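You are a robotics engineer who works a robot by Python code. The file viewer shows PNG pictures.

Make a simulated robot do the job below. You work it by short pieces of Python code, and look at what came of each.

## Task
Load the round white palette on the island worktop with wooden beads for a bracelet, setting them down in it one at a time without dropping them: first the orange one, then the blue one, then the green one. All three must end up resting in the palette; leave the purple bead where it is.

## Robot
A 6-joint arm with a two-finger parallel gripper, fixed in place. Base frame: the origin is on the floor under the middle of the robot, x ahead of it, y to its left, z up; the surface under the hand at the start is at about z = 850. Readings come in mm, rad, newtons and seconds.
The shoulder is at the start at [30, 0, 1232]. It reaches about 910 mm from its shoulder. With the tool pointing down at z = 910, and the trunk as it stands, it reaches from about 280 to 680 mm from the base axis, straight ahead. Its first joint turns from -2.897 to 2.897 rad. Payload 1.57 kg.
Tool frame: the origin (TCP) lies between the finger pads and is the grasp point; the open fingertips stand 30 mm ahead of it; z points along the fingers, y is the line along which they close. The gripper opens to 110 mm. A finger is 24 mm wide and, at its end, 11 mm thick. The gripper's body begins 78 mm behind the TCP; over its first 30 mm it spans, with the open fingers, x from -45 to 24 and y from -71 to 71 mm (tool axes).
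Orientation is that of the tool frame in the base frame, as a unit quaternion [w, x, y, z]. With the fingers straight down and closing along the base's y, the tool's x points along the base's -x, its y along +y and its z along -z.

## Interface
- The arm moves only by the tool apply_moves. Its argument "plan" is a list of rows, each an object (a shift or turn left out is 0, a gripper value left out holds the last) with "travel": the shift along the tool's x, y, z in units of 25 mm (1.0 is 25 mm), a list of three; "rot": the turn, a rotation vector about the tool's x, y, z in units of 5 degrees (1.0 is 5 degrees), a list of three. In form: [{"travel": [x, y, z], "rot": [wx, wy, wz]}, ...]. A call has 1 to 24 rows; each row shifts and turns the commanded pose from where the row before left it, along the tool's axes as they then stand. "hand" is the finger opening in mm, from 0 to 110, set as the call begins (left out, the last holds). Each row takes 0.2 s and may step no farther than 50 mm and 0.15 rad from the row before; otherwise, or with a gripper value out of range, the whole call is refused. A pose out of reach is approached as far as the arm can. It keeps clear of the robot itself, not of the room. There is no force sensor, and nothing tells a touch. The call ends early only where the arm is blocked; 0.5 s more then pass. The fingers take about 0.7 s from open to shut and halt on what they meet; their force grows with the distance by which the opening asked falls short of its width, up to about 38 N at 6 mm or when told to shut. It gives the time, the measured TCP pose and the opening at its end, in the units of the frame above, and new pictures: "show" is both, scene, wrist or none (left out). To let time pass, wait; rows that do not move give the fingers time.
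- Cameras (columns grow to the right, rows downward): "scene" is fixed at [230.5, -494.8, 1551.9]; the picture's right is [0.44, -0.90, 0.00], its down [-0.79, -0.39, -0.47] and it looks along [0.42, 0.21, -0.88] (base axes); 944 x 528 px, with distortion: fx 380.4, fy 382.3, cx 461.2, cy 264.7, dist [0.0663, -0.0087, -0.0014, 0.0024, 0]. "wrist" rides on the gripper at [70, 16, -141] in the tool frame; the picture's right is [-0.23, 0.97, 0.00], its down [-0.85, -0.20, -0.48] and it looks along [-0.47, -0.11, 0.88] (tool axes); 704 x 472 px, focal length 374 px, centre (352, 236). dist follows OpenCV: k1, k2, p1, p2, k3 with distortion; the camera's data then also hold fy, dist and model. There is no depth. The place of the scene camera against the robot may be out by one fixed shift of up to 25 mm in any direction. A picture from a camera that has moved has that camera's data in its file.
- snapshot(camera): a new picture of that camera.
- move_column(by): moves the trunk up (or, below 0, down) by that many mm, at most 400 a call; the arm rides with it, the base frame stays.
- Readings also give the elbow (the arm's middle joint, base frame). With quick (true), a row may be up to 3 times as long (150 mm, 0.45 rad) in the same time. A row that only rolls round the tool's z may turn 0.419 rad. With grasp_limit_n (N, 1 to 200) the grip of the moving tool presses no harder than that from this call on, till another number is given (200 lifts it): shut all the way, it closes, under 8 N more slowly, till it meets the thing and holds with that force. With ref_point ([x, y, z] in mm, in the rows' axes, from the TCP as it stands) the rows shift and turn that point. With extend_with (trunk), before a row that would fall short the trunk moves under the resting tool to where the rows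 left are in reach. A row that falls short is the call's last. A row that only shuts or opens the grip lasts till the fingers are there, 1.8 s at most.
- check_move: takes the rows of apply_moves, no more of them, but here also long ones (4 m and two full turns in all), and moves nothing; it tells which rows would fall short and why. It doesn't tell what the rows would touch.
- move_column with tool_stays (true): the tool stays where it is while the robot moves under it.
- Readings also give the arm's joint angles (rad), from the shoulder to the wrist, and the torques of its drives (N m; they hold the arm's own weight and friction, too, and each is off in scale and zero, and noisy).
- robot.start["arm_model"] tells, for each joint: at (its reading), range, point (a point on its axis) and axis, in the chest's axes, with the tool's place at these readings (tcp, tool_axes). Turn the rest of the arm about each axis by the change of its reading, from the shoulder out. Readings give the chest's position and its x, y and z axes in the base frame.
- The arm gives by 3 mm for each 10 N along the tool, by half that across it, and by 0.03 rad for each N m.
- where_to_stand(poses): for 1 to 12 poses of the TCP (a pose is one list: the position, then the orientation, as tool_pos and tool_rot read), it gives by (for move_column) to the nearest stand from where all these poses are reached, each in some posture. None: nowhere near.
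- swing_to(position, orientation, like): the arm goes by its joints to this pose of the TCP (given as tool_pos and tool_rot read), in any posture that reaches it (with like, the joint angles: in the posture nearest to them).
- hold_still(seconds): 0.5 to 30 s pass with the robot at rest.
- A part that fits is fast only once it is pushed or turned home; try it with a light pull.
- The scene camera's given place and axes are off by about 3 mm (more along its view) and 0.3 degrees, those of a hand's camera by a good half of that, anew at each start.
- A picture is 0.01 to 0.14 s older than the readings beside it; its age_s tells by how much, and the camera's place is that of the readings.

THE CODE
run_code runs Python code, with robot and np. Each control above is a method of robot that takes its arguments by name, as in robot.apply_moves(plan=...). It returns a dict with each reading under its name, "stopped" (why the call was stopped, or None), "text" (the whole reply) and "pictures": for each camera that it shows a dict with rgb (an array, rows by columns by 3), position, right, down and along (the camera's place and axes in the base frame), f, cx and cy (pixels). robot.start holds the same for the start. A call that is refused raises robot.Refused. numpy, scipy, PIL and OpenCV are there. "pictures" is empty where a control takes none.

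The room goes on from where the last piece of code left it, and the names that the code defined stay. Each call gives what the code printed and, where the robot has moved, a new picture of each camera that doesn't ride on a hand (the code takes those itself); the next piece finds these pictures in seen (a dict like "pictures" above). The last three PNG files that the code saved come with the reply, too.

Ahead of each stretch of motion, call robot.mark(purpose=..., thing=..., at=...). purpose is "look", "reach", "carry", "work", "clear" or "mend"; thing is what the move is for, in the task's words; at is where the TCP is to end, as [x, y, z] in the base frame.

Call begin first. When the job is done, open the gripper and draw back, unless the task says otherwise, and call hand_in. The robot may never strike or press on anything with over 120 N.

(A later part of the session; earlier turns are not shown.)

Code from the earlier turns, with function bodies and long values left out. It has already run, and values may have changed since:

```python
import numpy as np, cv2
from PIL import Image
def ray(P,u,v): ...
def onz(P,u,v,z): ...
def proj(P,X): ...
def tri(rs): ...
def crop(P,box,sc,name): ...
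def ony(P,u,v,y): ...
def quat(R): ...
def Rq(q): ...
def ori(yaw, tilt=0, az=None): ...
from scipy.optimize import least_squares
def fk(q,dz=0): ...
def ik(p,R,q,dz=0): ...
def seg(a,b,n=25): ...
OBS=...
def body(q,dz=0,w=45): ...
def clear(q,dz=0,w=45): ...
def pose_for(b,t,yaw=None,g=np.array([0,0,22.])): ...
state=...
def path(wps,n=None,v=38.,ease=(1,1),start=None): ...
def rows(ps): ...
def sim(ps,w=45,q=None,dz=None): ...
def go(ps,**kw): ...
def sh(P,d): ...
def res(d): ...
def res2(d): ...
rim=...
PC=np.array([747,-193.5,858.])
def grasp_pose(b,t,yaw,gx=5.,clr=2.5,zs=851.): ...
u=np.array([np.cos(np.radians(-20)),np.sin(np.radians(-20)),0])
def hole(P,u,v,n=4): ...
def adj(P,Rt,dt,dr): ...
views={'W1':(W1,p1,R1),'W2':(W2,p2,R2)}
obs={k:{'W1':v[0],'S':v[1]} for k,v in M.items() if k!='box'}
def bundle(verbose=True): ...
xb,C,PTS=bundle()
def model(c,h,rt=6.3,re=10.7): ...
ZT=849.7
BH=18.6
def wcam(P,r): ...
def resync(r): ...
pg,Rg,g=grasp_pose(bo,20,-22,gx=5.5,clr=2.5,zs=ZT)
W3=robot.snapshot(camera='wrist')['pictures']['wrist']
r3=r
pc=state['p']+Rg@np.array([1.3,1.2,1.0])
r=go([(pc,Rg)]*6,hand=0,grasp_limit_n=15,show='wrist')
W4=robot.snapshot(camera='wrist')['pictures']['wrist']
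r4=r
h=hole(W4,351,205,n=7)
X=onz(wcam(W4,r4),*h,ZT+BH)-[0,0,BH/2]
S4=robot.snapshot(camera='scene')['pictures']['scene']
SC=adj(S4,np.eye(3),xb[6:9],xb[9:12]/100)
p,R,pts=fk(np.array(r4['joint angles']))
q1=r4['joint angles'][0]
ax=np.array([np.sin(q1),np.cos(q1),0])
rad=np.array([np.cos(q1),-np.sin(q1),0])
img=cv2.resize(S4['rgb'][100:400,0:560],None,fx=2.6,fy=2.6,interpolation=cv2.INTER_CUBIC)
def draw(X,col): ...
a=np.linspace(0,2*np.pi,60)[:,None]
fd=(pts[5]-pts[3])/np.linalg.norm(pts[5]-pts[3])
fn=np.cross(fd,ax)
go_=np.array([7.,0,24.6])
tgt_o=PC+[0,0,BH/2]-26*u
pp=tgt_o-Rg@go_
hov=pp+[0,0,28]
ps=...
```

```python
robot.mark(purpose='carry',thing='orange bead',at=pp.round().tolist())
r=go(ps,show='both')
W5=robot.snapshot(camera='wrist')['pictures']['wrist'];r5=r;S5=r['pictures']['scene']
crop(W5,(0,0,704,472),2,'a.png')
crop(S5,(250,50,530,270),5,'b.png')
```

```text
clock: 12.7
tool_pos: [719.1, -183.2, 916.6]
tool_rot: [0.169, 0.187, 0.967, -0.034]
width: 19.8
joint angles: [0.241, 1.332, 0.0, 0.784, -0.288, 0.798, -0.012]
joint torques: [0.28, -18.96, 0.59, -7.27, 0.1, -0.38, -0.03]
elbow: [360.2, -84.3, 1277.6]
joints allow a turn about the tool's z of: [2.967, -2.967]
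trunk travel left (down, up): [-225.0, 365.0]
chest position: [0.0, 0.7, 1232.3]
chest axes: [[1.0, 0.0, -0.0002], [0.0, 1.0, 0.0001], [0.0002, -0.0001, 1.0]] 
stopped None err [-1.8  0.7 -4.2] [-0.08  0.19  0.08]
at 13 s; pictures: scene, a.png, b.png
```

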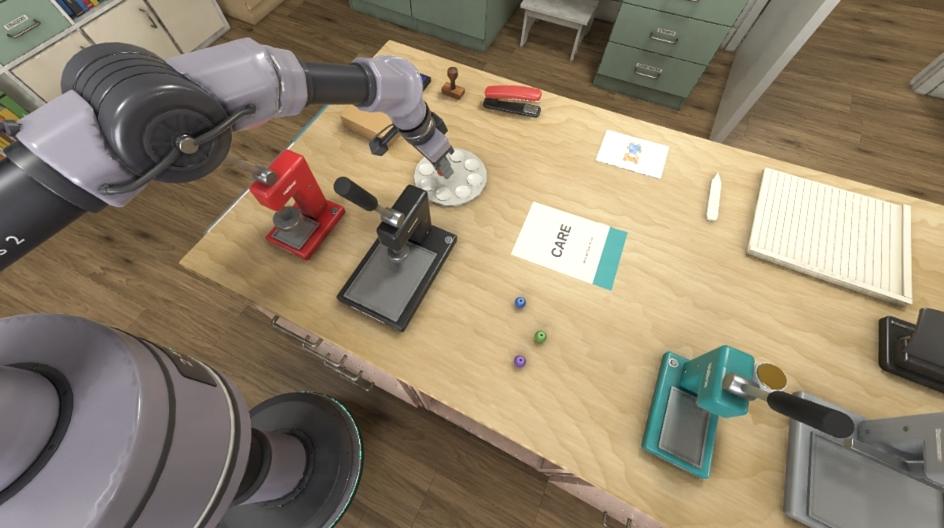

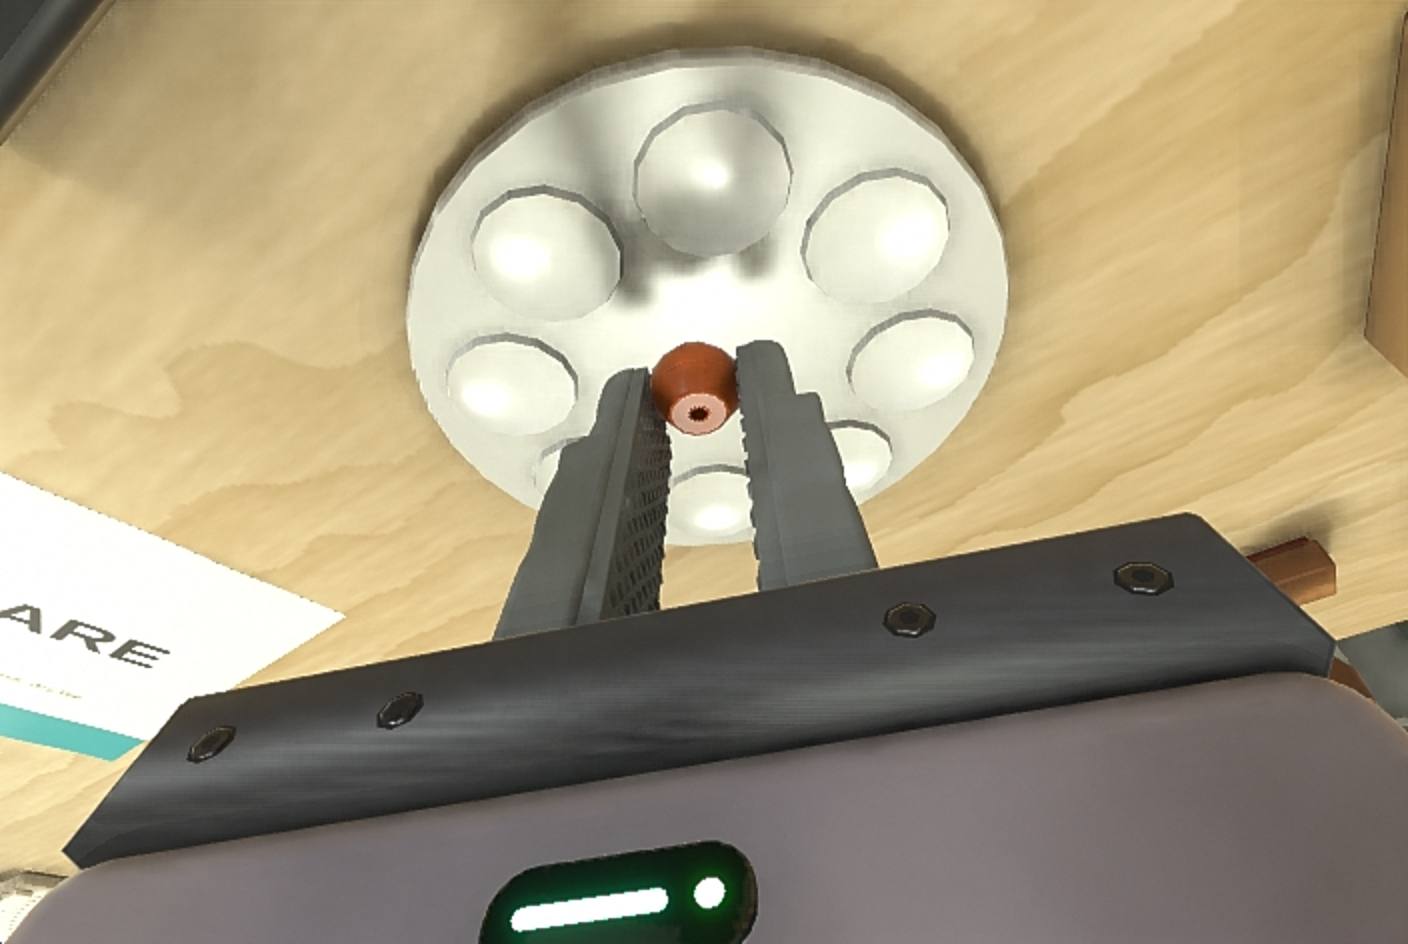

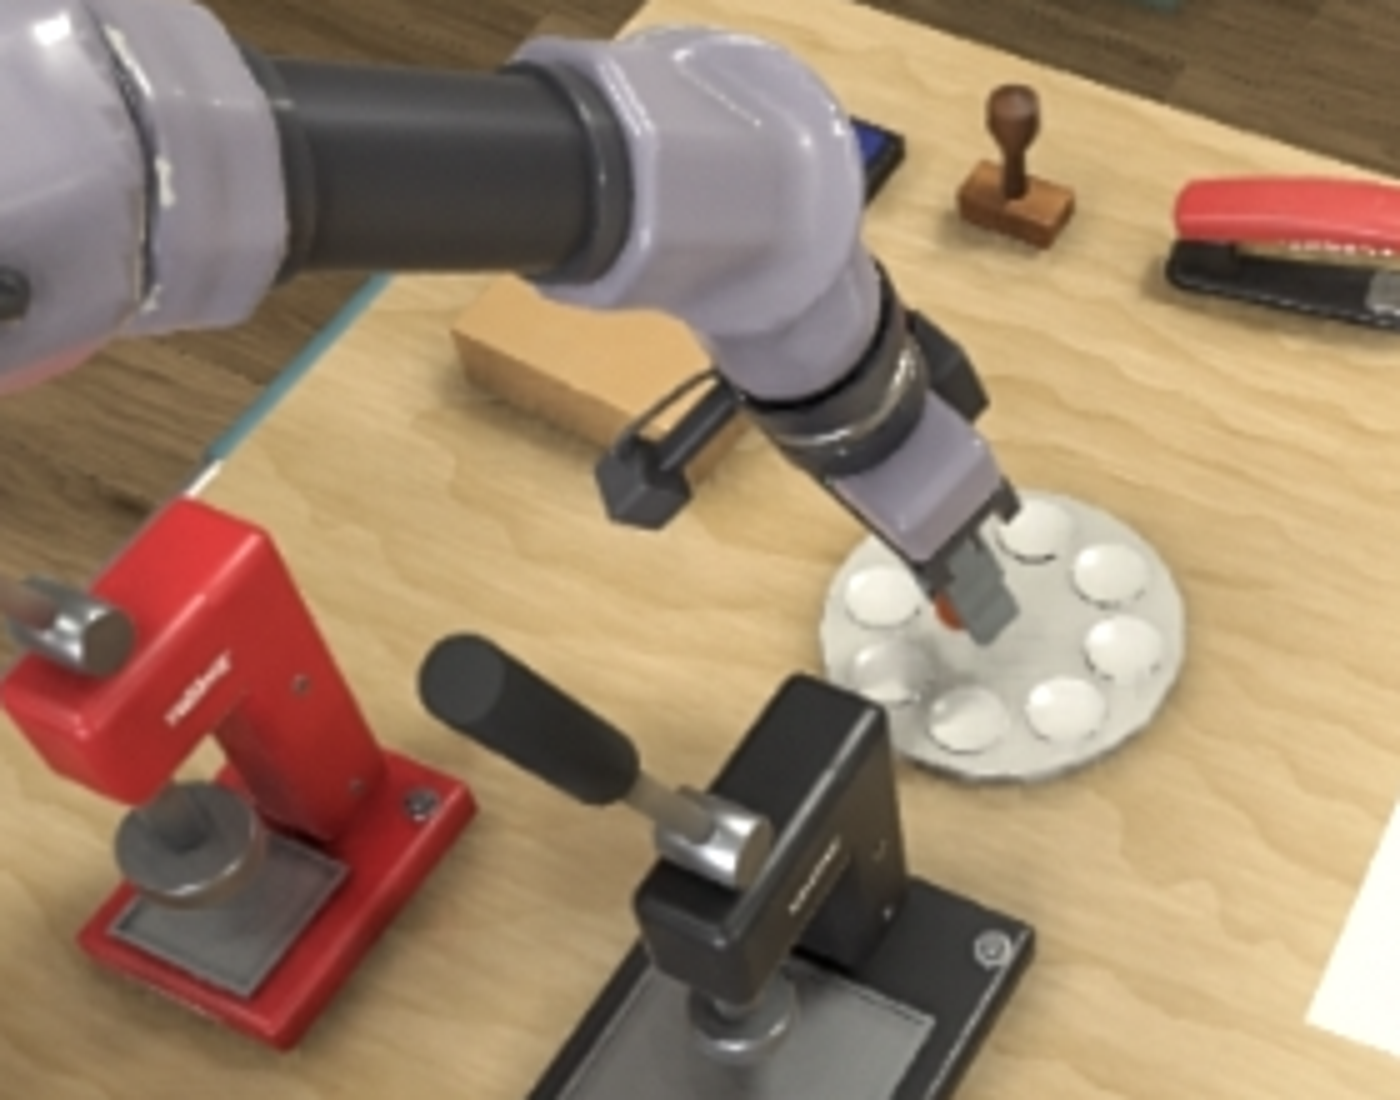

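```python
crop(W5,(190,10,520,290),4,'a.png')
crop(W5,(270,10,440,140),8,'b.png')
print(hole(W5,349,207,n=7))
```

```text
(np.float64(349.28035063222404), np.float64(207.15960747808555))
at 13 s; pictures: a.png, b.png
```

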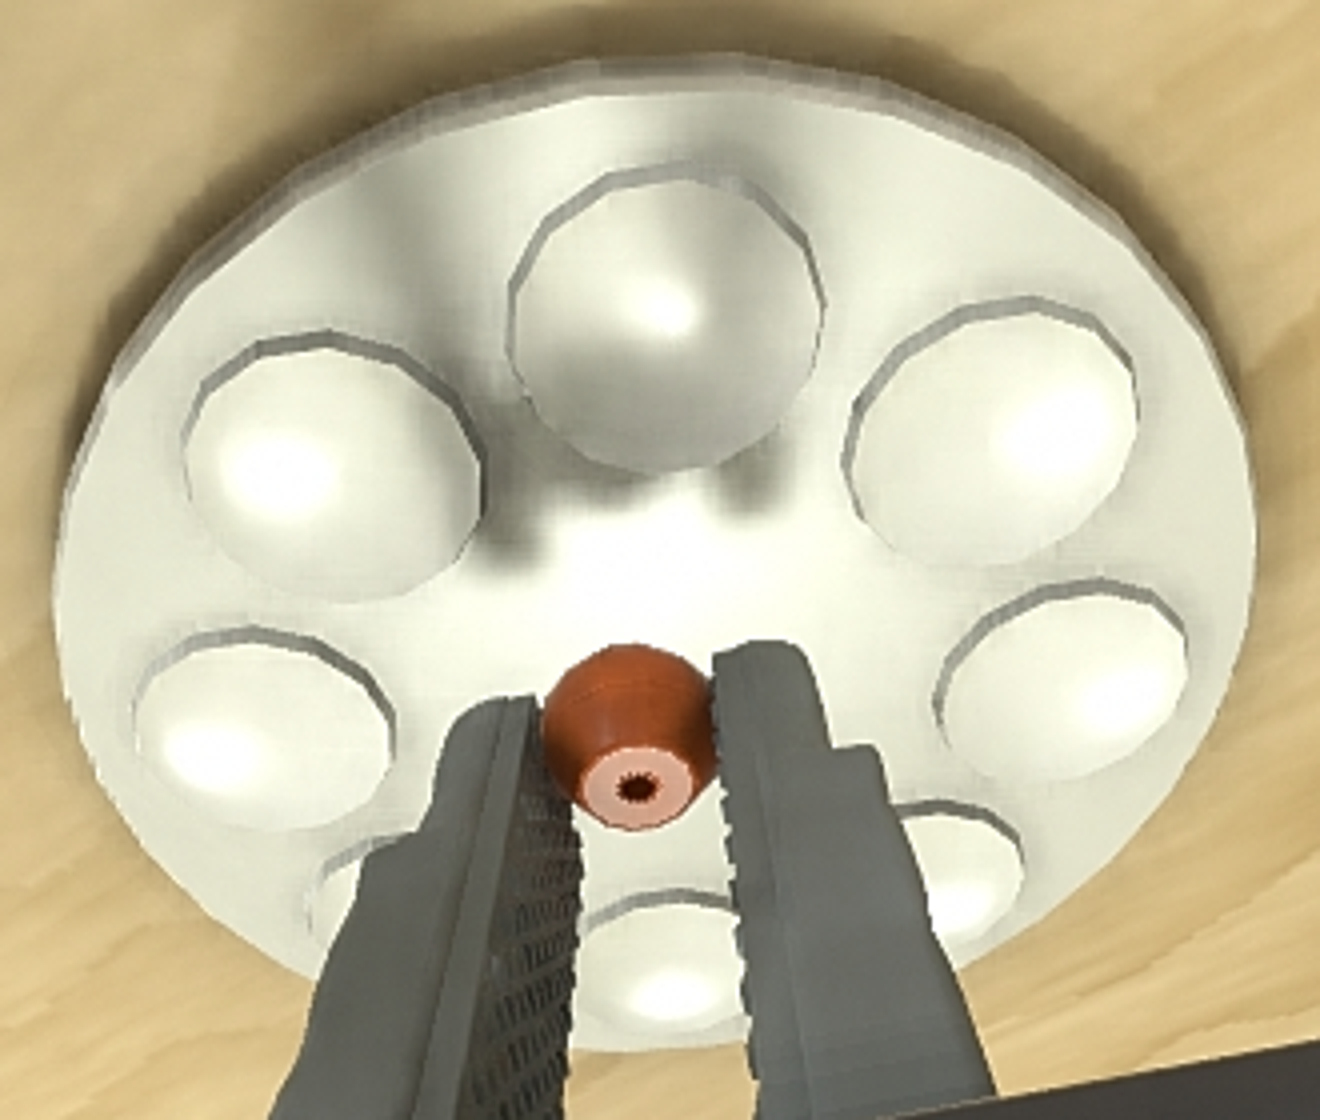

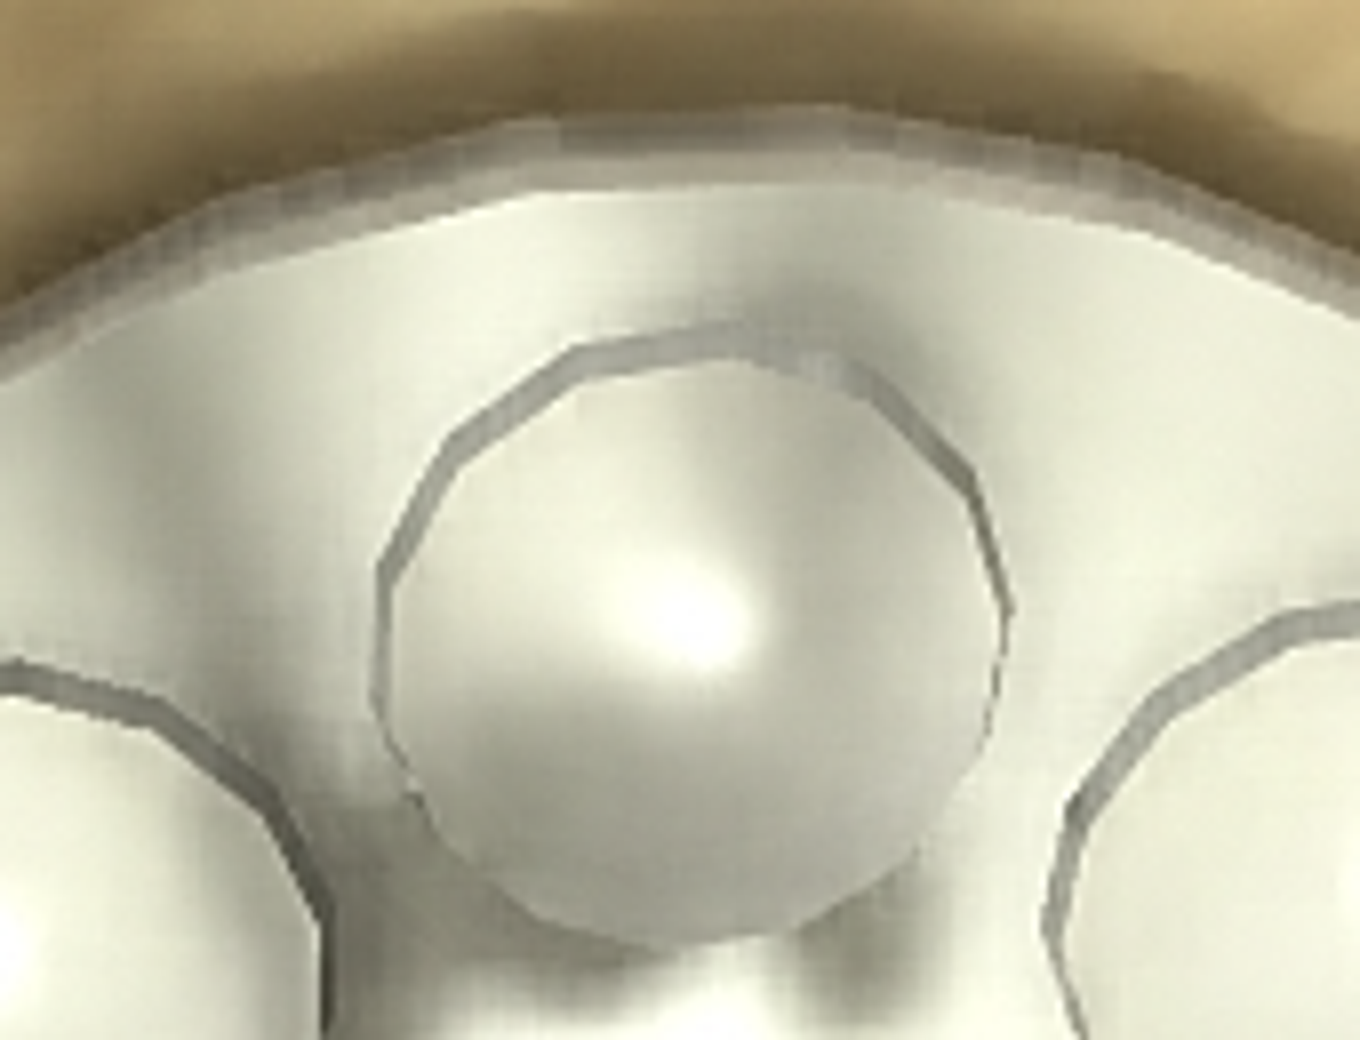

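```python
p5=np.array(r5['tool_pos']);R5=Rq(r5['tool_rot'])
views['W3']=(W3,np.array(r3['tool_pos']),Rq(r3['tool_rot']));views['W5']=(W5,p5,R5)
obs['o']['W3']=(352.03,202.59);obs['c2']['W5']=(173,307.7)
obs['b']['W3']=hole(W3,250+779/6,120+915/6,n=5)
xb,C,PTS=bundle()
A5=lambda a,b:(190+a/4,10+b/4)
top5=[A5(*x) for x in [(585,96),(745,92),(890,117),(1020,170),(1130,250),(1255,520),(1245,640),(1180,770),(1060,905),(660,1050),(200,897),(100,778),(58,640),(120,385),(300,200),(440,128)]]
top1=[(190+a/5,b/5) for a,b in rim]
top2=[(604+a/7,130+b/7) for a,b in [(700,622),(560,742),(470,830),(425,950),(450,1050),(560,1097),(690,1106)]]
topS=[(400+a/10,135+b/10) for a,b in [(140,410),(200,265),(350,155),(520,124),(700,165),(830,280),(870,400),(800,585),(560,700),(400,690)]]
def fitc(sets):
    def rs(c):
        return np.concatenate([[(np.linalg.norm(onz(C[k],*uv,c[2])[:2]-c[:2])-c[3])*w for uv in L] for k,L,w in sets])
    f=least_squares(rs,[747,-193,858,84]);return f.x.round(2),f.fun.round(1)
print(fitc([('W5',top5,1),('W1',top1,.6),('W2',top2,.5),('S',topS,.4)]))
print(fitc([('W5',top5,1),('W1',top1,.6)]))
print(fitc([('W5',top5,1),('W2',top2,.6)]))
bot5=[A5(*x) for x in [(575,58),(745,52),(880,77),(1010,132),(430,95),(295,168)]]
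c,_=fitc([('W5',top5,1),('W1',top1,.6),('W2',top2,.5),('S',topS,.4)])
for z in (849,850,851): print(z,[round(np.linalg.norm(onz(C['W5'],*uv,z)[:2]-c[:2]),1) for uv in bot5])
bot2=[(604+a/7,130+b/7) for a,b in [(700,515),(560,632),(470,725),(400,825)]]
for z in (849,850,851): print(z,[round(np.linalg.norm(onz(C['W2'],*uv,z)[:2]-c[:2]),1) for uv in bot2])
```

```text
cost 19.407681752243427 max 2.8691873881088554
[ 1.610e+00  2.030e+00  1.340e+00  2.400e-01 -1.800e-01 -1.000e-02
 -8.570e+00  1.528e+01 -5.720e+00 -1.400e-01  0.000e+00  2.700e-01
 -8.100e-01  8.300e-01 -2.600e-01  1.200e-01 -3.400e-01  2.100e-01
 -6.000e-02  2.500e-01 -0.000e+00 -6.000e-02  1.100e-01 -1.900e-01
 -2.000e-02  1.000e-02 -3.000e-02]
o [ 470.3 -440.2  867.8] [0.9 0.6 1.2]
b [ 525.2 -458.2  867.8] [1.1 0.7 1.2]
g [ 479.2 -516.9  867.8] [1.  0.9 1.3]
bolt [ 582.1 -273.3  875.7] [1.1 0.7 1.3]
c1 [ 621.5 -400.1  849.6] [1.3 0.8 1.3]
c2 [ 769.1 -392.2  849.6] [1.3 1.3 1.3]
c3 [ 633.  -607.8  849.6] [1.5 1.5 1.3]
colm [ 587.8 -226.2  993.8] [1.3 0.9 2.5]
colp [ 589.5 -194.5  991.1] [1.3 0.8 2.8]
p [ 420.4 -499.9  867.8] [0.9 0.9 1.3]
(array([ 748.29, -192.83,  857.28,   84.45]), array([-0.2, -0.4, -0.3, -0.2,  0. ,  0.1,  0.5, -0.5,  0.5,  0.4, -1.2,
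       -0.1, -0.2, -0.5, -0.2,  0.1,  0.7,  0.5,  1. ,  1.6,  1. , -0.2,
       -0.1, -0.6, -1.2,  0.4, -0.6, -0.3, -0.4, -0.8, -0.6,  0.5, -0.1,
        0.4,  0.3,  0.3,  0.1, -0.3,  0.2,  0.6,  0.7,  0.2,  0.2,  0.6,
        0.5,  0.2]))
(array([ 748.43, -192.88,  856.9 ,   84.51]), array([-0.3, -0.5, -0.4, -0.2,  0. ,  0.1,  0.6, -0.3,  0.7,  0.7, -0.9,
        0.1, -0.1, -0.5, -0.3,  0.1,  0.7,  0.5,  1. ,  1.5,  1. , -0.2,
       -0. , -0.5, -1.2,  0.4, -0.6, -0.2, -0.4]))
(array([ 748.57, -192.74,  857.36,   84.37]), array([ 0.1, -0.2, -0.1, -0. ,  0.1, -0.1,  0.3, -0.8,  0.1,  0.2, -1. ,
        0.2,  0.2, -0.1,  0.1,  0.5, -0.6, -0.4,  0.8,  0. ,  0.5,  0.3,
        0.2]))
849 [np.float64(85.1), np.float64(85.2), np.float64(85.2), np.float64(85.3), np.float64(85.2), np.float64(84.9)]
850 [np.float64(85.5), np.float64(85.5), np.float64(85.5), np.float64(85.5), np.float64(85.5), np.float64(85.1)]
851 [np.float64(85.8), np.float64(85.8), np.float64(85.8), np.float64(85.7), np.float64(85.9), np.float64(85.4)]
849 [np.float64(85.6), np.float64(85.1), np.float64(85.1), np.float64(85.4)]
850 [np.float64(87.4), np.float64(86.7), np.float64(86.5), np.float64(86.5)]
851 [np.float64(89.1), np.float64(88.3), np.float64(87.9), np.float64(87.6)]
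at 13 s; pictures: none, as the robot has not moved
```

```python
PC=np.array([748.4,-192.8,857.2])
tgt_o=PC+[0,0,BH/2]-25*u
pp=tgt_o-Rg@go_; pp[2]=884.3+7.8-.5
print(pp)
resync(r5)
robot.mark(purpose='carry',thing='orange bead',at=pp.round().tolist())
d=pp-state['p'];p0=state['p'].copy()
r=go([(p0+d*f,Rg) for f in (.25,.55,.78,.92,1)],show='wrist')
W6=robot.snapshot(camera='wrist')['pictures']['wrist'];r6=r
crop(W6,(220,90,480,300),5,'a.png');print(hole(W6,349,207,n=7))
for rr in (r3,r4,r5,r6): print(fk(np.array(rr['joint angles']))[0].round(1),rr['tool_pos'])
```

```text
[ 723.20551662 -183.56177596  891.6       ]
clock: 13.9
tool_pos: [724.1, -182.3, 892.8]
tool_rot: [0.171, 0.187, 0.967, -0.035]
width: 19.8
joint angles: [0.241, 1.415, 0.0, 0.686, -0.293, 0.813, -0.016]
joint torques: [0.1, -18.15, 0.81, -6.7, 0.02, -0.41, -0.04]
elbow: [362.6, -83.3, 1250.1]
joints allow a turn about the tool's z of: [2.967, -2.967]
trunk travel left (down, up): [-225.0, 365.0]
chest position: [-0.4, 0.8, 1232.3]
chest axes: [[1.0, 0.0, 0.0002], [0.0, 1.0, -0.0001], [-0.0002, 0.0001, 1.0]] 
stopped None err [0.9 1.3 1.2] [-0.24 -0.01  0.07]
(np.float64(349.28981999697476), np.float64(207.15186809862354))
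[ 468.  -439.3  884.5] [467.5, -440.5, 885.4]
[ 467.7 -438.8  883.5] [467.8, -440.9, 883.7]
[ 719.2 -181.2  915.3] [719.1, -183.2, 916.6]
[ 724.1 -182.7  891.3] [724.1, -182.3, 892.8]
at 14 s; pictures: scene, a.png
```

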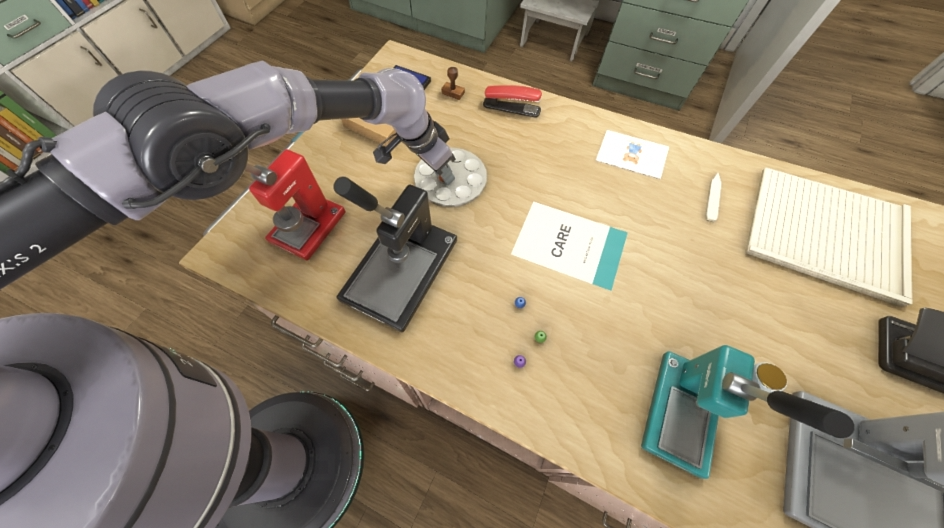

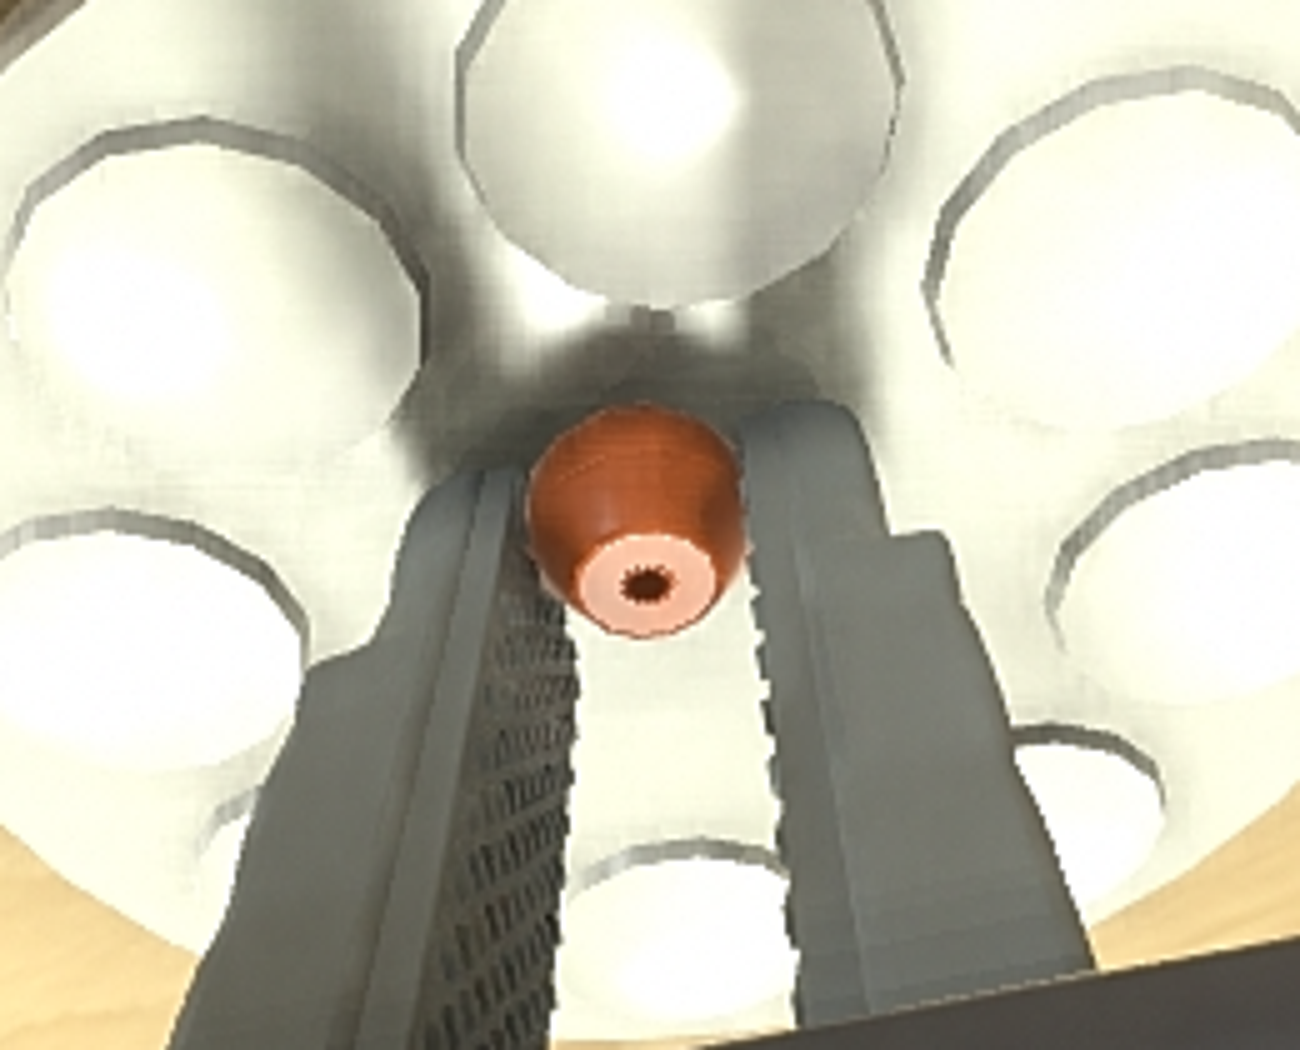

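```python
robot.mark(purpose='clear',thing='orange bead',at=np.round(r6['tool_pos']).tolist())
r=go([(state['p'],Rg)]*3,hand=31,show='wrist')
W7=robot.snapshot(camera='wrist')['pictures']['wrist'];r7=r
crop(W7,(220,90,480,300),5,'a.png');print(hole(W7,349,207,n=7))
bb=np.r_[PTS['b'][:2],858.6];ZT=849.4
pgb,Rb,gb=grasp_pose(bb,25,-22,gx=5.,clr=2.5,zs=ZT);print(pgb,gb)
preb=pgb-Rb[:,2]*45
resync(r7)
p0=state['p']
ps=path([(p0+[-2,0,45],Rg),([710,-215,1000],ori(-22,21)),([655,-325,1022],ori(-22,23)),([560,-420,995],Rb),(preb+[0,0,25],Rb),(preb,Rb)],v=38)
sim(ps,31);print(len(ps),robot.check_move(plan=rows(ps))['text'])
```

```text
clock: 14.9
tool_pos: [724.2, -182.3, 892.7]
tool_rot: [0.169, 0.188, 0.967, -0.035]
width: 31.2
joint angles: [0.241, 1.415, 0.0, 0.686, -0.293, 0.813, -0.016]
joint torques: [0.36, -18.65, 0.52, -7.34, 0.05, -0.36, -0.06]
elbow: [362.6, -83.3, 1250.1]
joints allow a turn about the tool's z of: [2.967, -2.967]
trunk travel left (down, up): [-225.0, 365.0]
chest position: [-0.2, 0.7, 1232.3]
chest axes: [[1.0, 0.0, 0.0], [0.0, 1.0, 0.0], [0.0, 0.0, 1.0]] 
stopped None err [1.  1.3 1.1] [-0.17  0.21 -0.05]
(np.float64(349.3225542365943), np.float64(207.11440851412198))
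[ 519.2477628  -455.80507026  884.16065275] [ 5.          0.         25.87152155]
[ 724. -182.  904.] [ 0.24  1.38  0.    0.72 -0.29  0.81 -0.02] 0.0 [(34, 'upper', 'redH'), (43, 'fore', 'redH')]
[ 723. -182.  929.] [ 0.24  1.32  0.    0.77 -0.29  0.82 -0.02] 0.0 [(44, 'upper', 'redH'), (51, 'fore', 'redH')]
[ 719. -189.  966.] [ 0.25  1.23  0.    0.84 -0.29  0.84 -0.05] 0.0 [(65, 'upper', 'redH'), (68, 'fore', 'blkH')]
[ 711. -211.  998.] [ 0.29  1.16  0.    0.89 -0.27  0.86 -0.1 ] 0.0 [(73, 'fore', 'blkH'), (88, 'upper', 'redH')]
[ 700. -238. 1009.] [ 0.34  1.12  0.    0.93 -0.25  0.84 -0.15] 0.0 [(68, 'fore', 'blkH'), (90, 'cam', 'blkH')]
[ 684. -273. 1017.] [ 0.4   1.09  0.    0.97 -0.2   0.81 -0.23] 0.0 [(61, 'fore', 'blkH'), (72, 'cam', 'blkH')]
[ 665. -309. 1021.] [ 0.46  1.07  0.    1.01 -0.15  0.78 -0.32] 0.0 [(58, 'fore', 'blkH'), (61, 'cam', 'blkH')]
[ 644. -340. 1021.] [ 0.53  1.05  0.    1.05 -0.1   0.75 -0.4 ] 0.0 [(59, 'cam', 'blkH'), (59, 'fore', 'blkH')]
[ 620. -369. 1016.] [ 0.59  1.03  0.    1.11 -0.03  0.69 -0.49] 0.0 [(63, 'fore', 'blkH'), (66, 'cam', 'blkH')]
[ 592. -395. 1008.] [ 0.65  1.01  0.    1.18  0.05  0.63 -0.59] 0.0 [(71, 'fore', 'blkH'), (84, 'cam', 'blkH')]
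[ 564. -417.  997.] [ 0.71  1.01  0.    1.23  0.14  0.58 -0.7 ] 0.0 [(82, 'fore', 'blkH'), (105, 'cam', 'blkH')]
[ 532. -435.  982.] [ 0.77  1.    0.    1.3   0.24  0.53 -0.83] 0.0 [(97, 'fore', 'blkH'), (121, 'palm', 'blkH')]
[ 504. -448.  958.] [ 0.83  1.02  0.    1.35  0.35  0.48 -0.96] 0.0 [(107, 'fore', 'blkH'), (130, 'palm', 'blkC')]
[ 502. -449.  937.] [ 0.83  1.06  0.    1.34  0.39  0.44 -1.  ] 0.0 [(103, 'fore', 'blkH'), (125, 'palm', 'blkC')]
[ 502. -449.  925.] [ 0.83  1.09  0.    1.33  0.42  0.43 -1.01] 0.0 [(100, 'fore', 'blkH'), (122, 'palm', 'blkC')]
15 every row is in reach
at 15 s; pictures: scene, a.png
```

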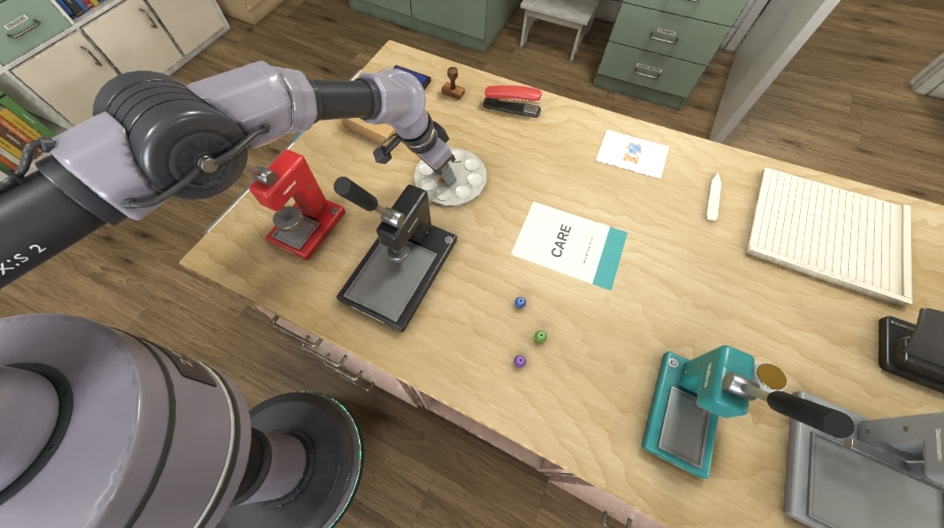

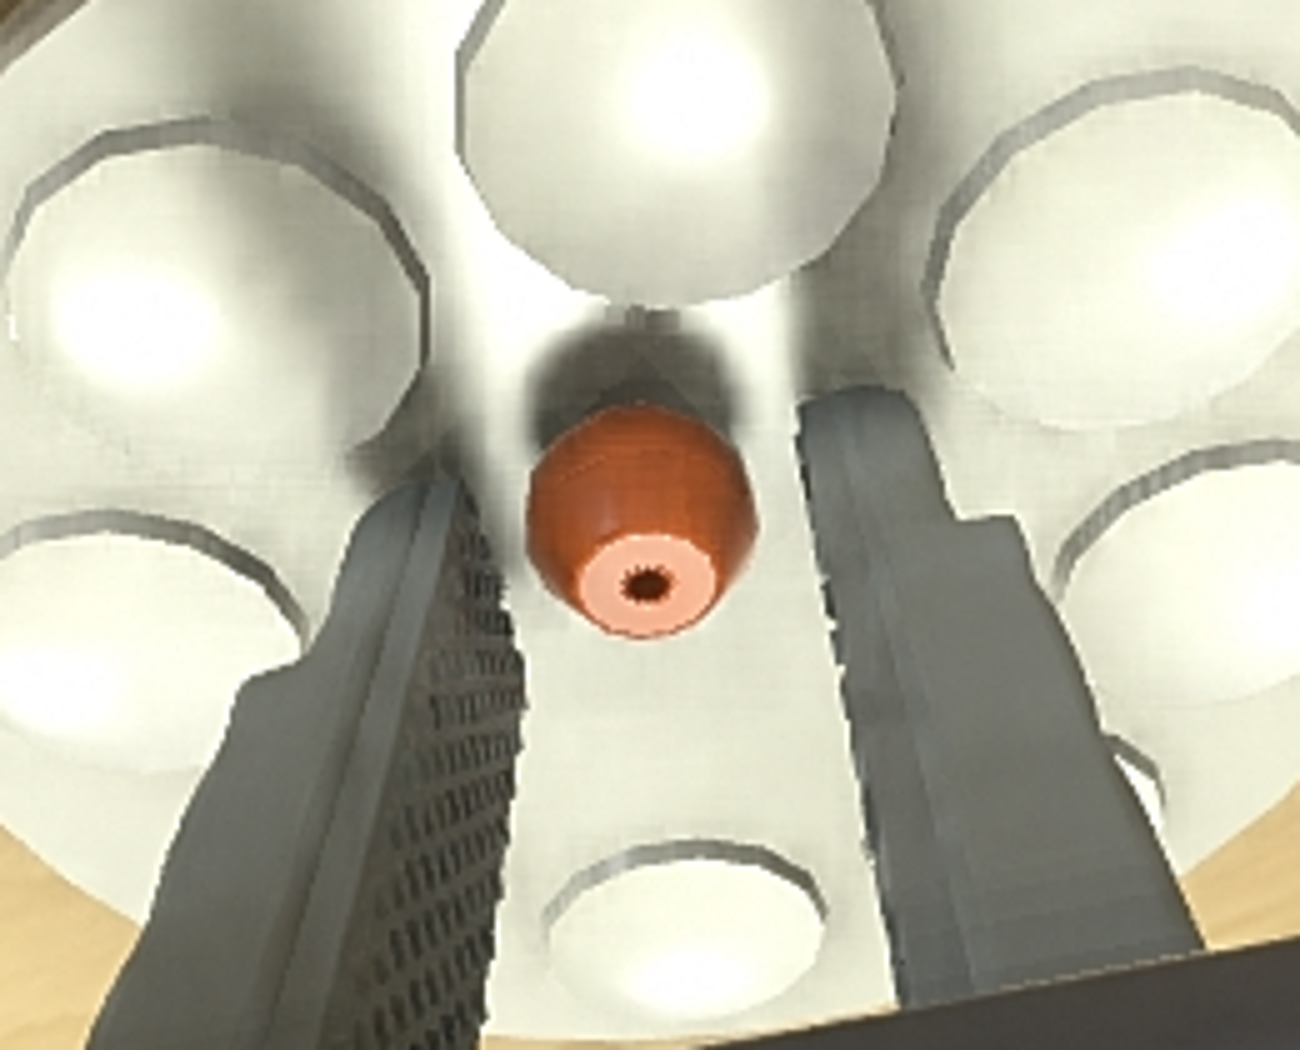

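```python
Xo=onz(wcam(W7,r7),*hole(W7,349,207,n=7),PC[2]+18.4);print('orange at',Xo)
ps=path([(p0+[-2,0,45],Rg),([710,-215,1000],ori(-22,21)),([655,-325,1022],ori(-22,23)),([560,-420,995],Rb),(preb+[8,3,28],Rb),(preb,Rb)],v=38)
robot.mark(purpose='reach',thing='blue bead',at=pgb.round().tolist())
r=go(ps,show='both')
W8=robot.snapshot(camera='wrist')['pictures']['wrist'];r8=r
crop(W8,(0,0,704,472),2,'a.png')
uv=proj(wcam(W8,r8),PTS['b'])[0];h=hole(W8,*uv,n=5);print(uv,h,onz(wcam(W8,r8),*h,867.8))
```

```text
orange at [ 728.04210057 -183.04610647  875.6       ]
clock: 18.4
tool_pos: [502.0, -449.1, 926.3]
tool_rot: [0.212, 0.186, 0.958, -0.041]
width: 31.2
joint angles: [0.827, 1.087, 0.0, 1.328, 0.408, 0.433, -1.004]
joint torques: [0.03, -17.03, 0.76, -5.94, 0.16, -0.28, -0.02]
elbow: [248.1, -235.9, 1359.6]
joints allow a turn about the tool's z of: [4.014, -1.92]
trunk travel left (down, up): [-225.0, 365.0]
chest position: [-0.2, 0.8, 1232.3]
chest axes: [[1.0, 0.0, 0.0], [0.0, 1.0, -0.0001], [0.0, 0.0001, 1.0]] 
stopped None err [ 0.4 -0.4  1.4] [0.03 0.04 0.03]
[350.09195978 172.54393219] (np.float64(351.01415514273845), np.float64(172.26871030921714)) [ 525.36160073 -457.66600725  867.8       ]
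at 18 s; pictures: scene, a.png
```

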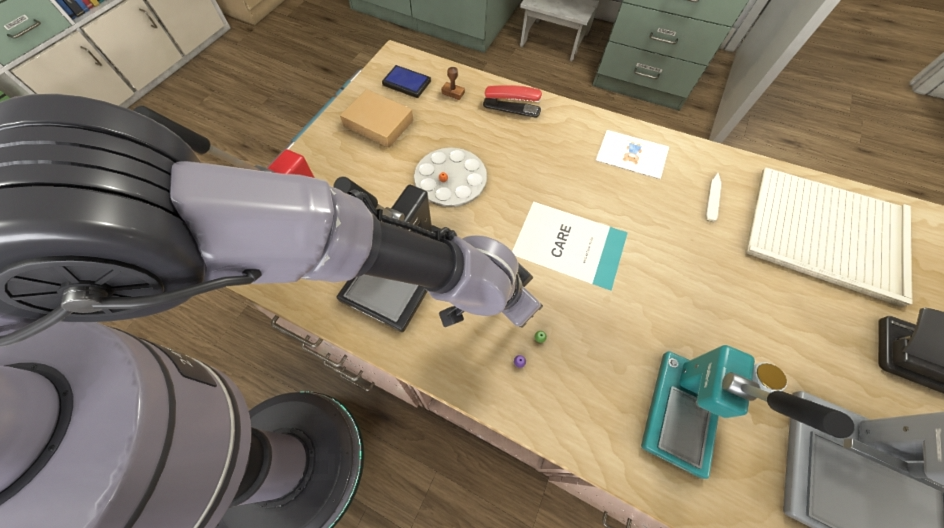

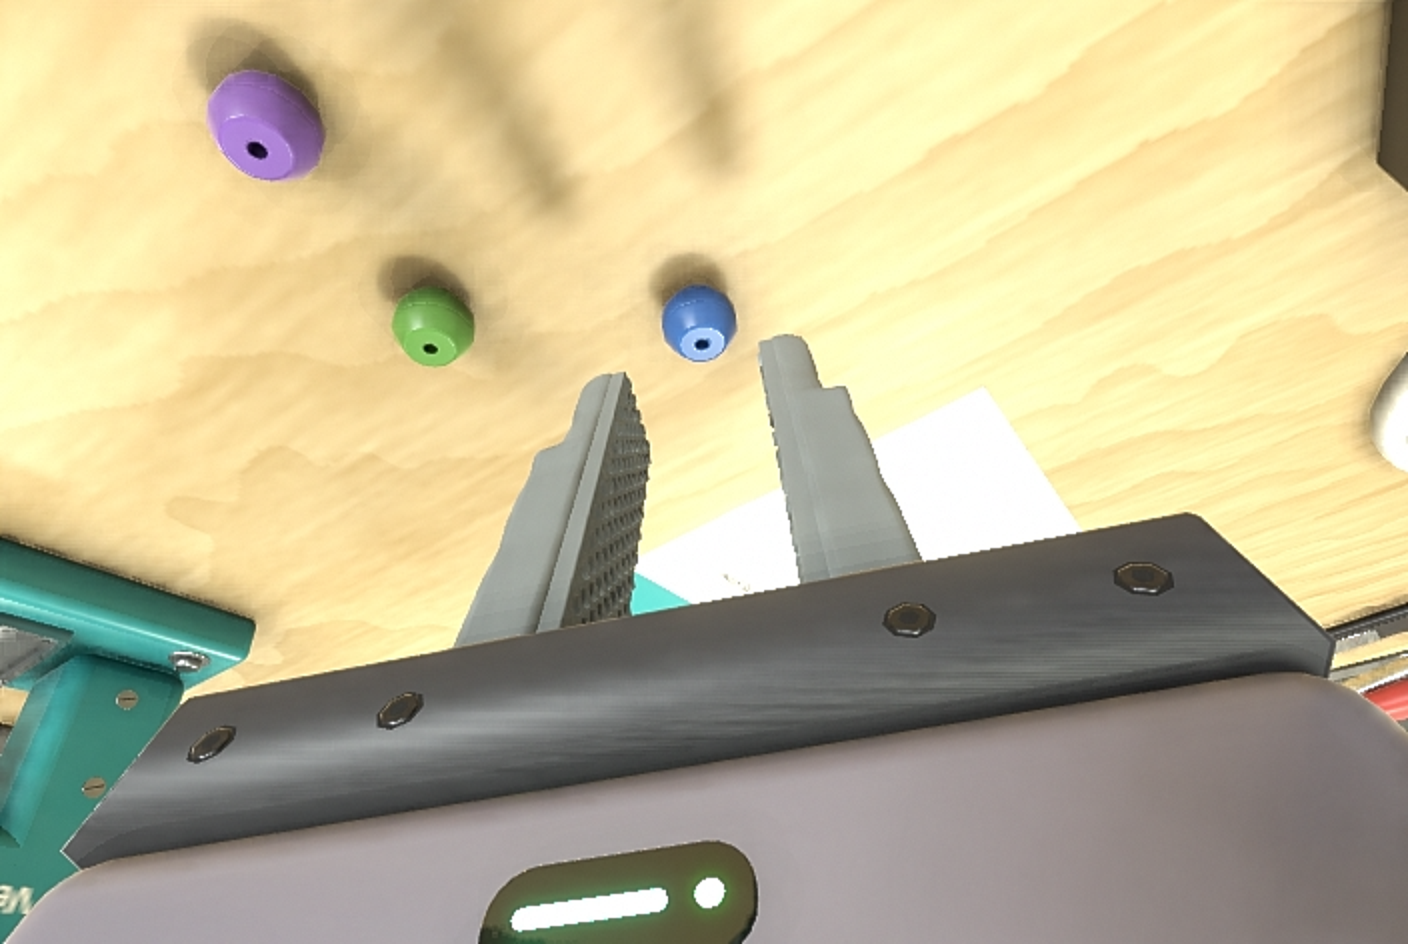

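```python
bb=np.r_[onz(wcam(W8,r8),*h,867.8)[:2],858.6]
pgb,Rb,gb=grasp_pose(bb,25,-22,gx=5.,clr=2.3,zs=ZT)
resync(r8)
robot.mark(purpose='reach',thing='blue bead',at=pgb.round().tolist())
r=go(path([(pgb,Rb)],n=5),hand=39,show='wrist')
W9=robot.snapshot(camera='wrist')['pictures']['wrist'];r9=r
crop(W9,(250,120,470,290),6,'a.png')
h=hole(W9,*proj(wcam(W9,r9),bb+[0,0,9.2])[0],n=6);print(h)
X=onz(wcam(W9,r9),*h,867.8)-[0,0,9.2];print(X,(X-r9['tool_pos'])@Rq(r9['tool_rot']))
```

```text
clock: 19.6
tool_pos: [521.6, -455.8, 881.8]
tool_rot: [0.211, 0.186, 0.959, -0.041]
width: 39.2
joint angles: [0.812, 1.227, 0.0, 1.175, 0.375, 0.442, -0.96]
joint torques: [0.37, -17.69, 0.59, -6.11, 0.22, -0.25, -0.07]
elbow: [261.4, -243.3, 1312.4]
joints allow a turn about the tool's z of: [4.014, -2.094]
trunk travel left (down, up): [-225.0, 365.0]
chest position: [0.0, 0.6, 1232.3]
chest axes: [[1.0, 0.0, -0.0002], [0.0, 1.0, 0.0001], [0.0002, -0.0001, 1.0]] 
stopped None err [ 2.1 -0.5 -2.2] [0.06 0.17 0.05]
(np.float64(348.96898445545037), np.float64(208.9258814299024))
[ 523.9766612  -457.60329139  858.6       ] [ 7.12557579 -0.78056795 22.26560715]
at 20 s; pictures: scene, a.png
```

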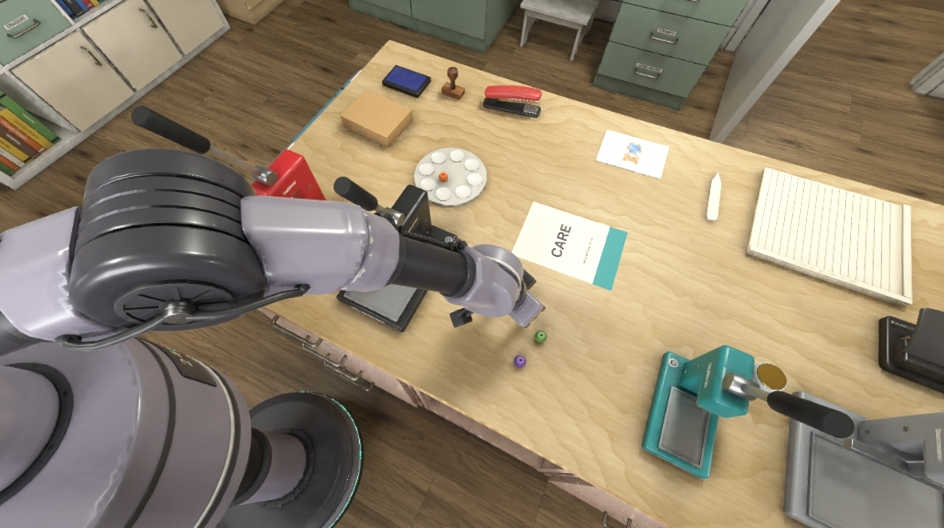

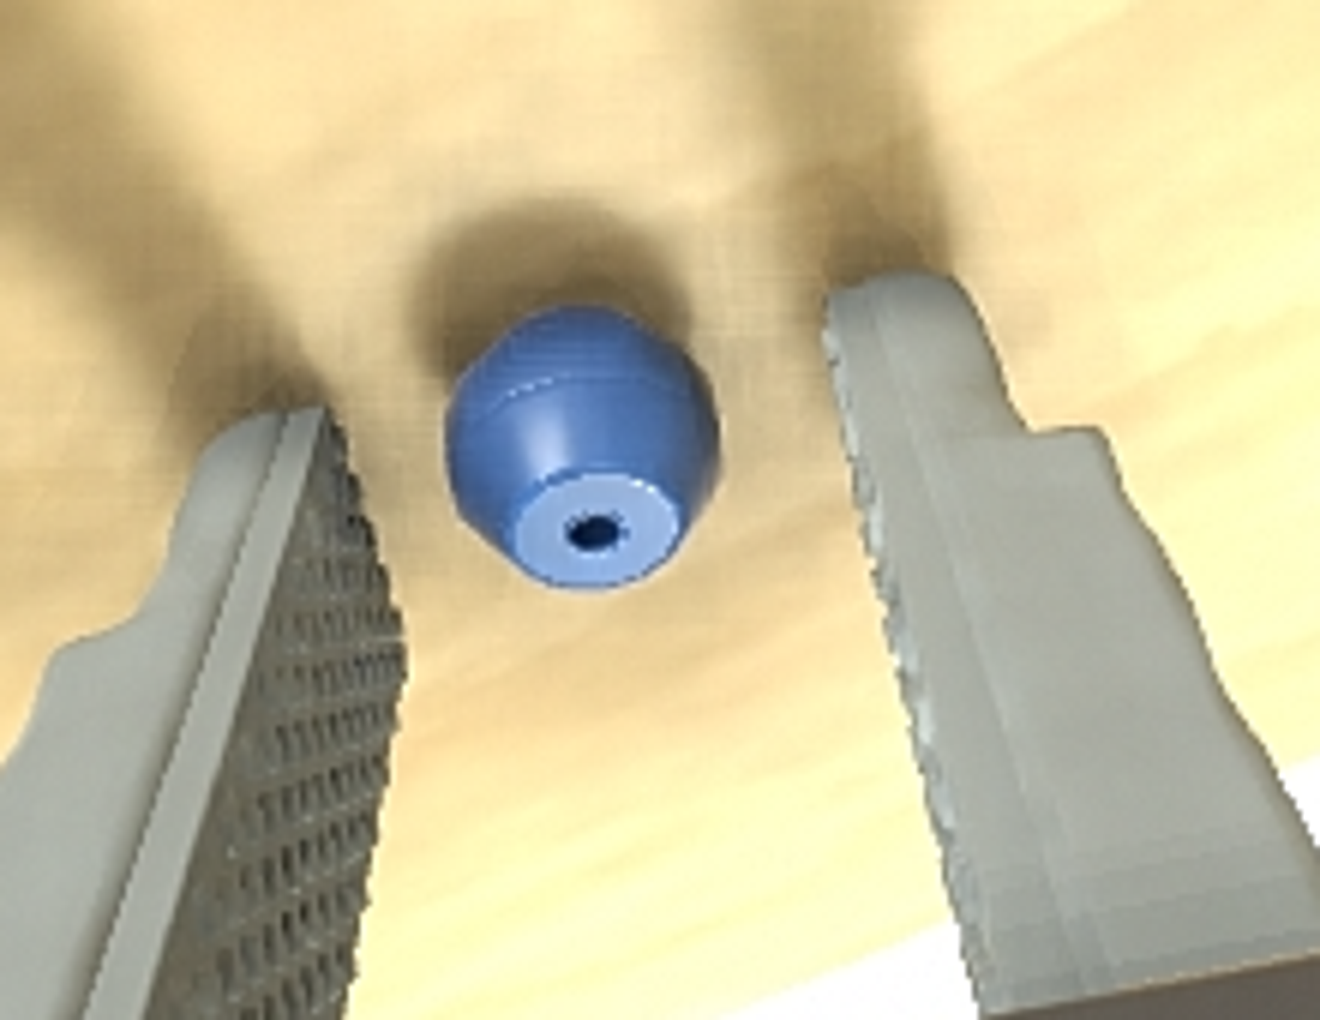

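```python
r=go([(state['p'],Rb)]*4,hand=0,show='wrist')
W10=robot.snapshot(camera='wrist')['pictures']['wrist'];r10=r
crop(W10,(250,120,470,290),6,'a.png')
hb=hole(W10,349,209,n=6);print(hb,fk(np.array(r10['joint angles']))[0])
gb=np.array([6.3,0,23.6])
tgt_b=np.r_[(Xo+25*u)[:2],PC[2]+9.2];print(tgt_b)
ppb=tgt_b-Rb@gb;hov=ppb+[2,0,32]
resync(r10);p0=state['p']
ps=path([(p0+[5,0,42],Rb),([590,-425,1000],Rb),([672,-320,1025],Rb),([730,-215,998],Rb),(hov+[0,0,22],Rb),(hov,Rb)],v=36)
sim(ps,22);print(len(ps),robot.check_move(plan=rows(ps))['text'])
```

```text
clock: 21.8
tool_pos: [521.5, -455.7, 881.9]
tool_rot: [0.211, 0.186, 0.959, -0.041]
width: 20.5
joint angles: [0.812, 1.227, 0.0, 1.176, 0.377, 0.44, -0.962]
joint torques: [0.15, -17.41, 0.68, -6.35, 0.17, -0.18, -0.05]
elbow: [261.4, -243.3, 1312.4]
joints allow a turn about the tool's z of: [4.014, -2.094]
trunk travel left (down, up): [-225.0, 365.0]
chest position: [-0.2, 0.7, 1232.3]
chest axes: [[1.0, 0.0, 0.0], [0.0, 1.0, 0.0], [0.0, 0.0, 1.0]] 
stopped None err [ 2.  -0.4 -2.1] [0.06 0.17 0.05]
(np.float64(349.72650852141874), np.float64(208.6672040534316)) [ 520.44343721 -455.17080551  882.53685999]
[ 751.53441609 -191.59661006  866.4       ]
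[ 522. -456.  893.] [ 0.81  1.21  0.    1.18  0.36  0.45 -0.95] 0.0 [(87, 'fore', 'blkH'), (126, 'palm', 'blkC')]
[ 525. -456.  916.] [ 0.81  1.16  0.    1.2   0.32  0.48 -0.92] 0.0 [(90, 'fore', 'blkH'), (128, 'palm', 'blkC')]
[ 536. -453.  947.] [ 0.79  1.11  0.    1.19  0.24  0.54 -0.85] 0.0 [(92, 'fore', 'blkH'), (131, 'palm', 'blkC')]
[ 560. -442.  977.] [ 0.75  1.08  0.    1.14  0.15  0.61 -0.76] 0.0 [(88, 'fore', 'blkH'), (132, 'cam', 'blkH')]
[ 585. -428.  997.] [ 0.7   1.08  0.    1.08  0.07  0.68 -0.67] 0.0 [(82, 'fore', 'blkH'), (115, 'cam', 'blkH')]
[ 607. -410. 1008.] [ 0.66  1.08  0.    1.04  0.02  0.71 -0.6 ] 0.0 [(73, 'fore', 'blkH'), (100, 'cam', 'blkH')]
[ 629. -383. 1017.] [ 0.6   1.07  0.    1.02 -0.03  0.73 -0.51] 0.0 [(65, 'fore', 'blkH'), (82, 'cam', 'blkH')]
[ 651. -352. 1023.] [ 0.54  1.07  0.    1.01 -0.08  0.74 -0.42] 0.0 [(59, 'fore', 'blkH'), (69, 'cam', 'blkH')]
[ 671. -322. 1025.] [ 0.48  1.08  0.    0.99 -0.13  0.75 -0.33] 0.0 [(58, 'fore', 'blkH'), (66, 'cam', 'blkH')]
[ 689. -290. 1023.] [ 0.42  1.09  0.    0.97 -0.17  0.75 -0.25] 0.0 [(59, 'fore', 'blkH'), (72, 'cam', 'blkH')]
[ 707. -257. 1016.] [ 0.36  1.11  0.    0.94 -0.21  0.76 -0.16] 0.0 [(63, 'fore', 'blkH'), (86, 'cam', 'blkH')]
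[ 722. -227. 1005.] [ 0.31  1.15  0.    0.89 -0.25  0.77 -0.09] 0.0 [(68, 'fore', 'blkH'), (93, 'upper', 'redH')]
[ 736. -206.  989.] [ 0.27  1.21  0.    0.82 -0.28  0.79 -0.04] 0.0 [(69, 'fore', 'blkH'), (71, 'upper', 'redH')]
[ 748. -191.  956.] [ 0.24  1.32  0.    0.7  -0.3   0.8  -0.01] 0.0 [(43, 'upper', 'redH'), (51, 'fore', 'redH')]
[ 750. -190.  933.] [ 0.24  1.37  0.    0.66 -0.3   0.78  0.  ] 0.0 [(34, 'upper', 'redH'), (43, 'fore', 'redH')]
[ 750. -190.  922.] [ 0.24  1.4   0.    0.64 -0.3   0.78  0.01] 0.0 [(31, 'upper', 'redH'), (40, 'fore', 'redH')]
16 every row is in reach
at 22 s; pictures: scene, a.png
```

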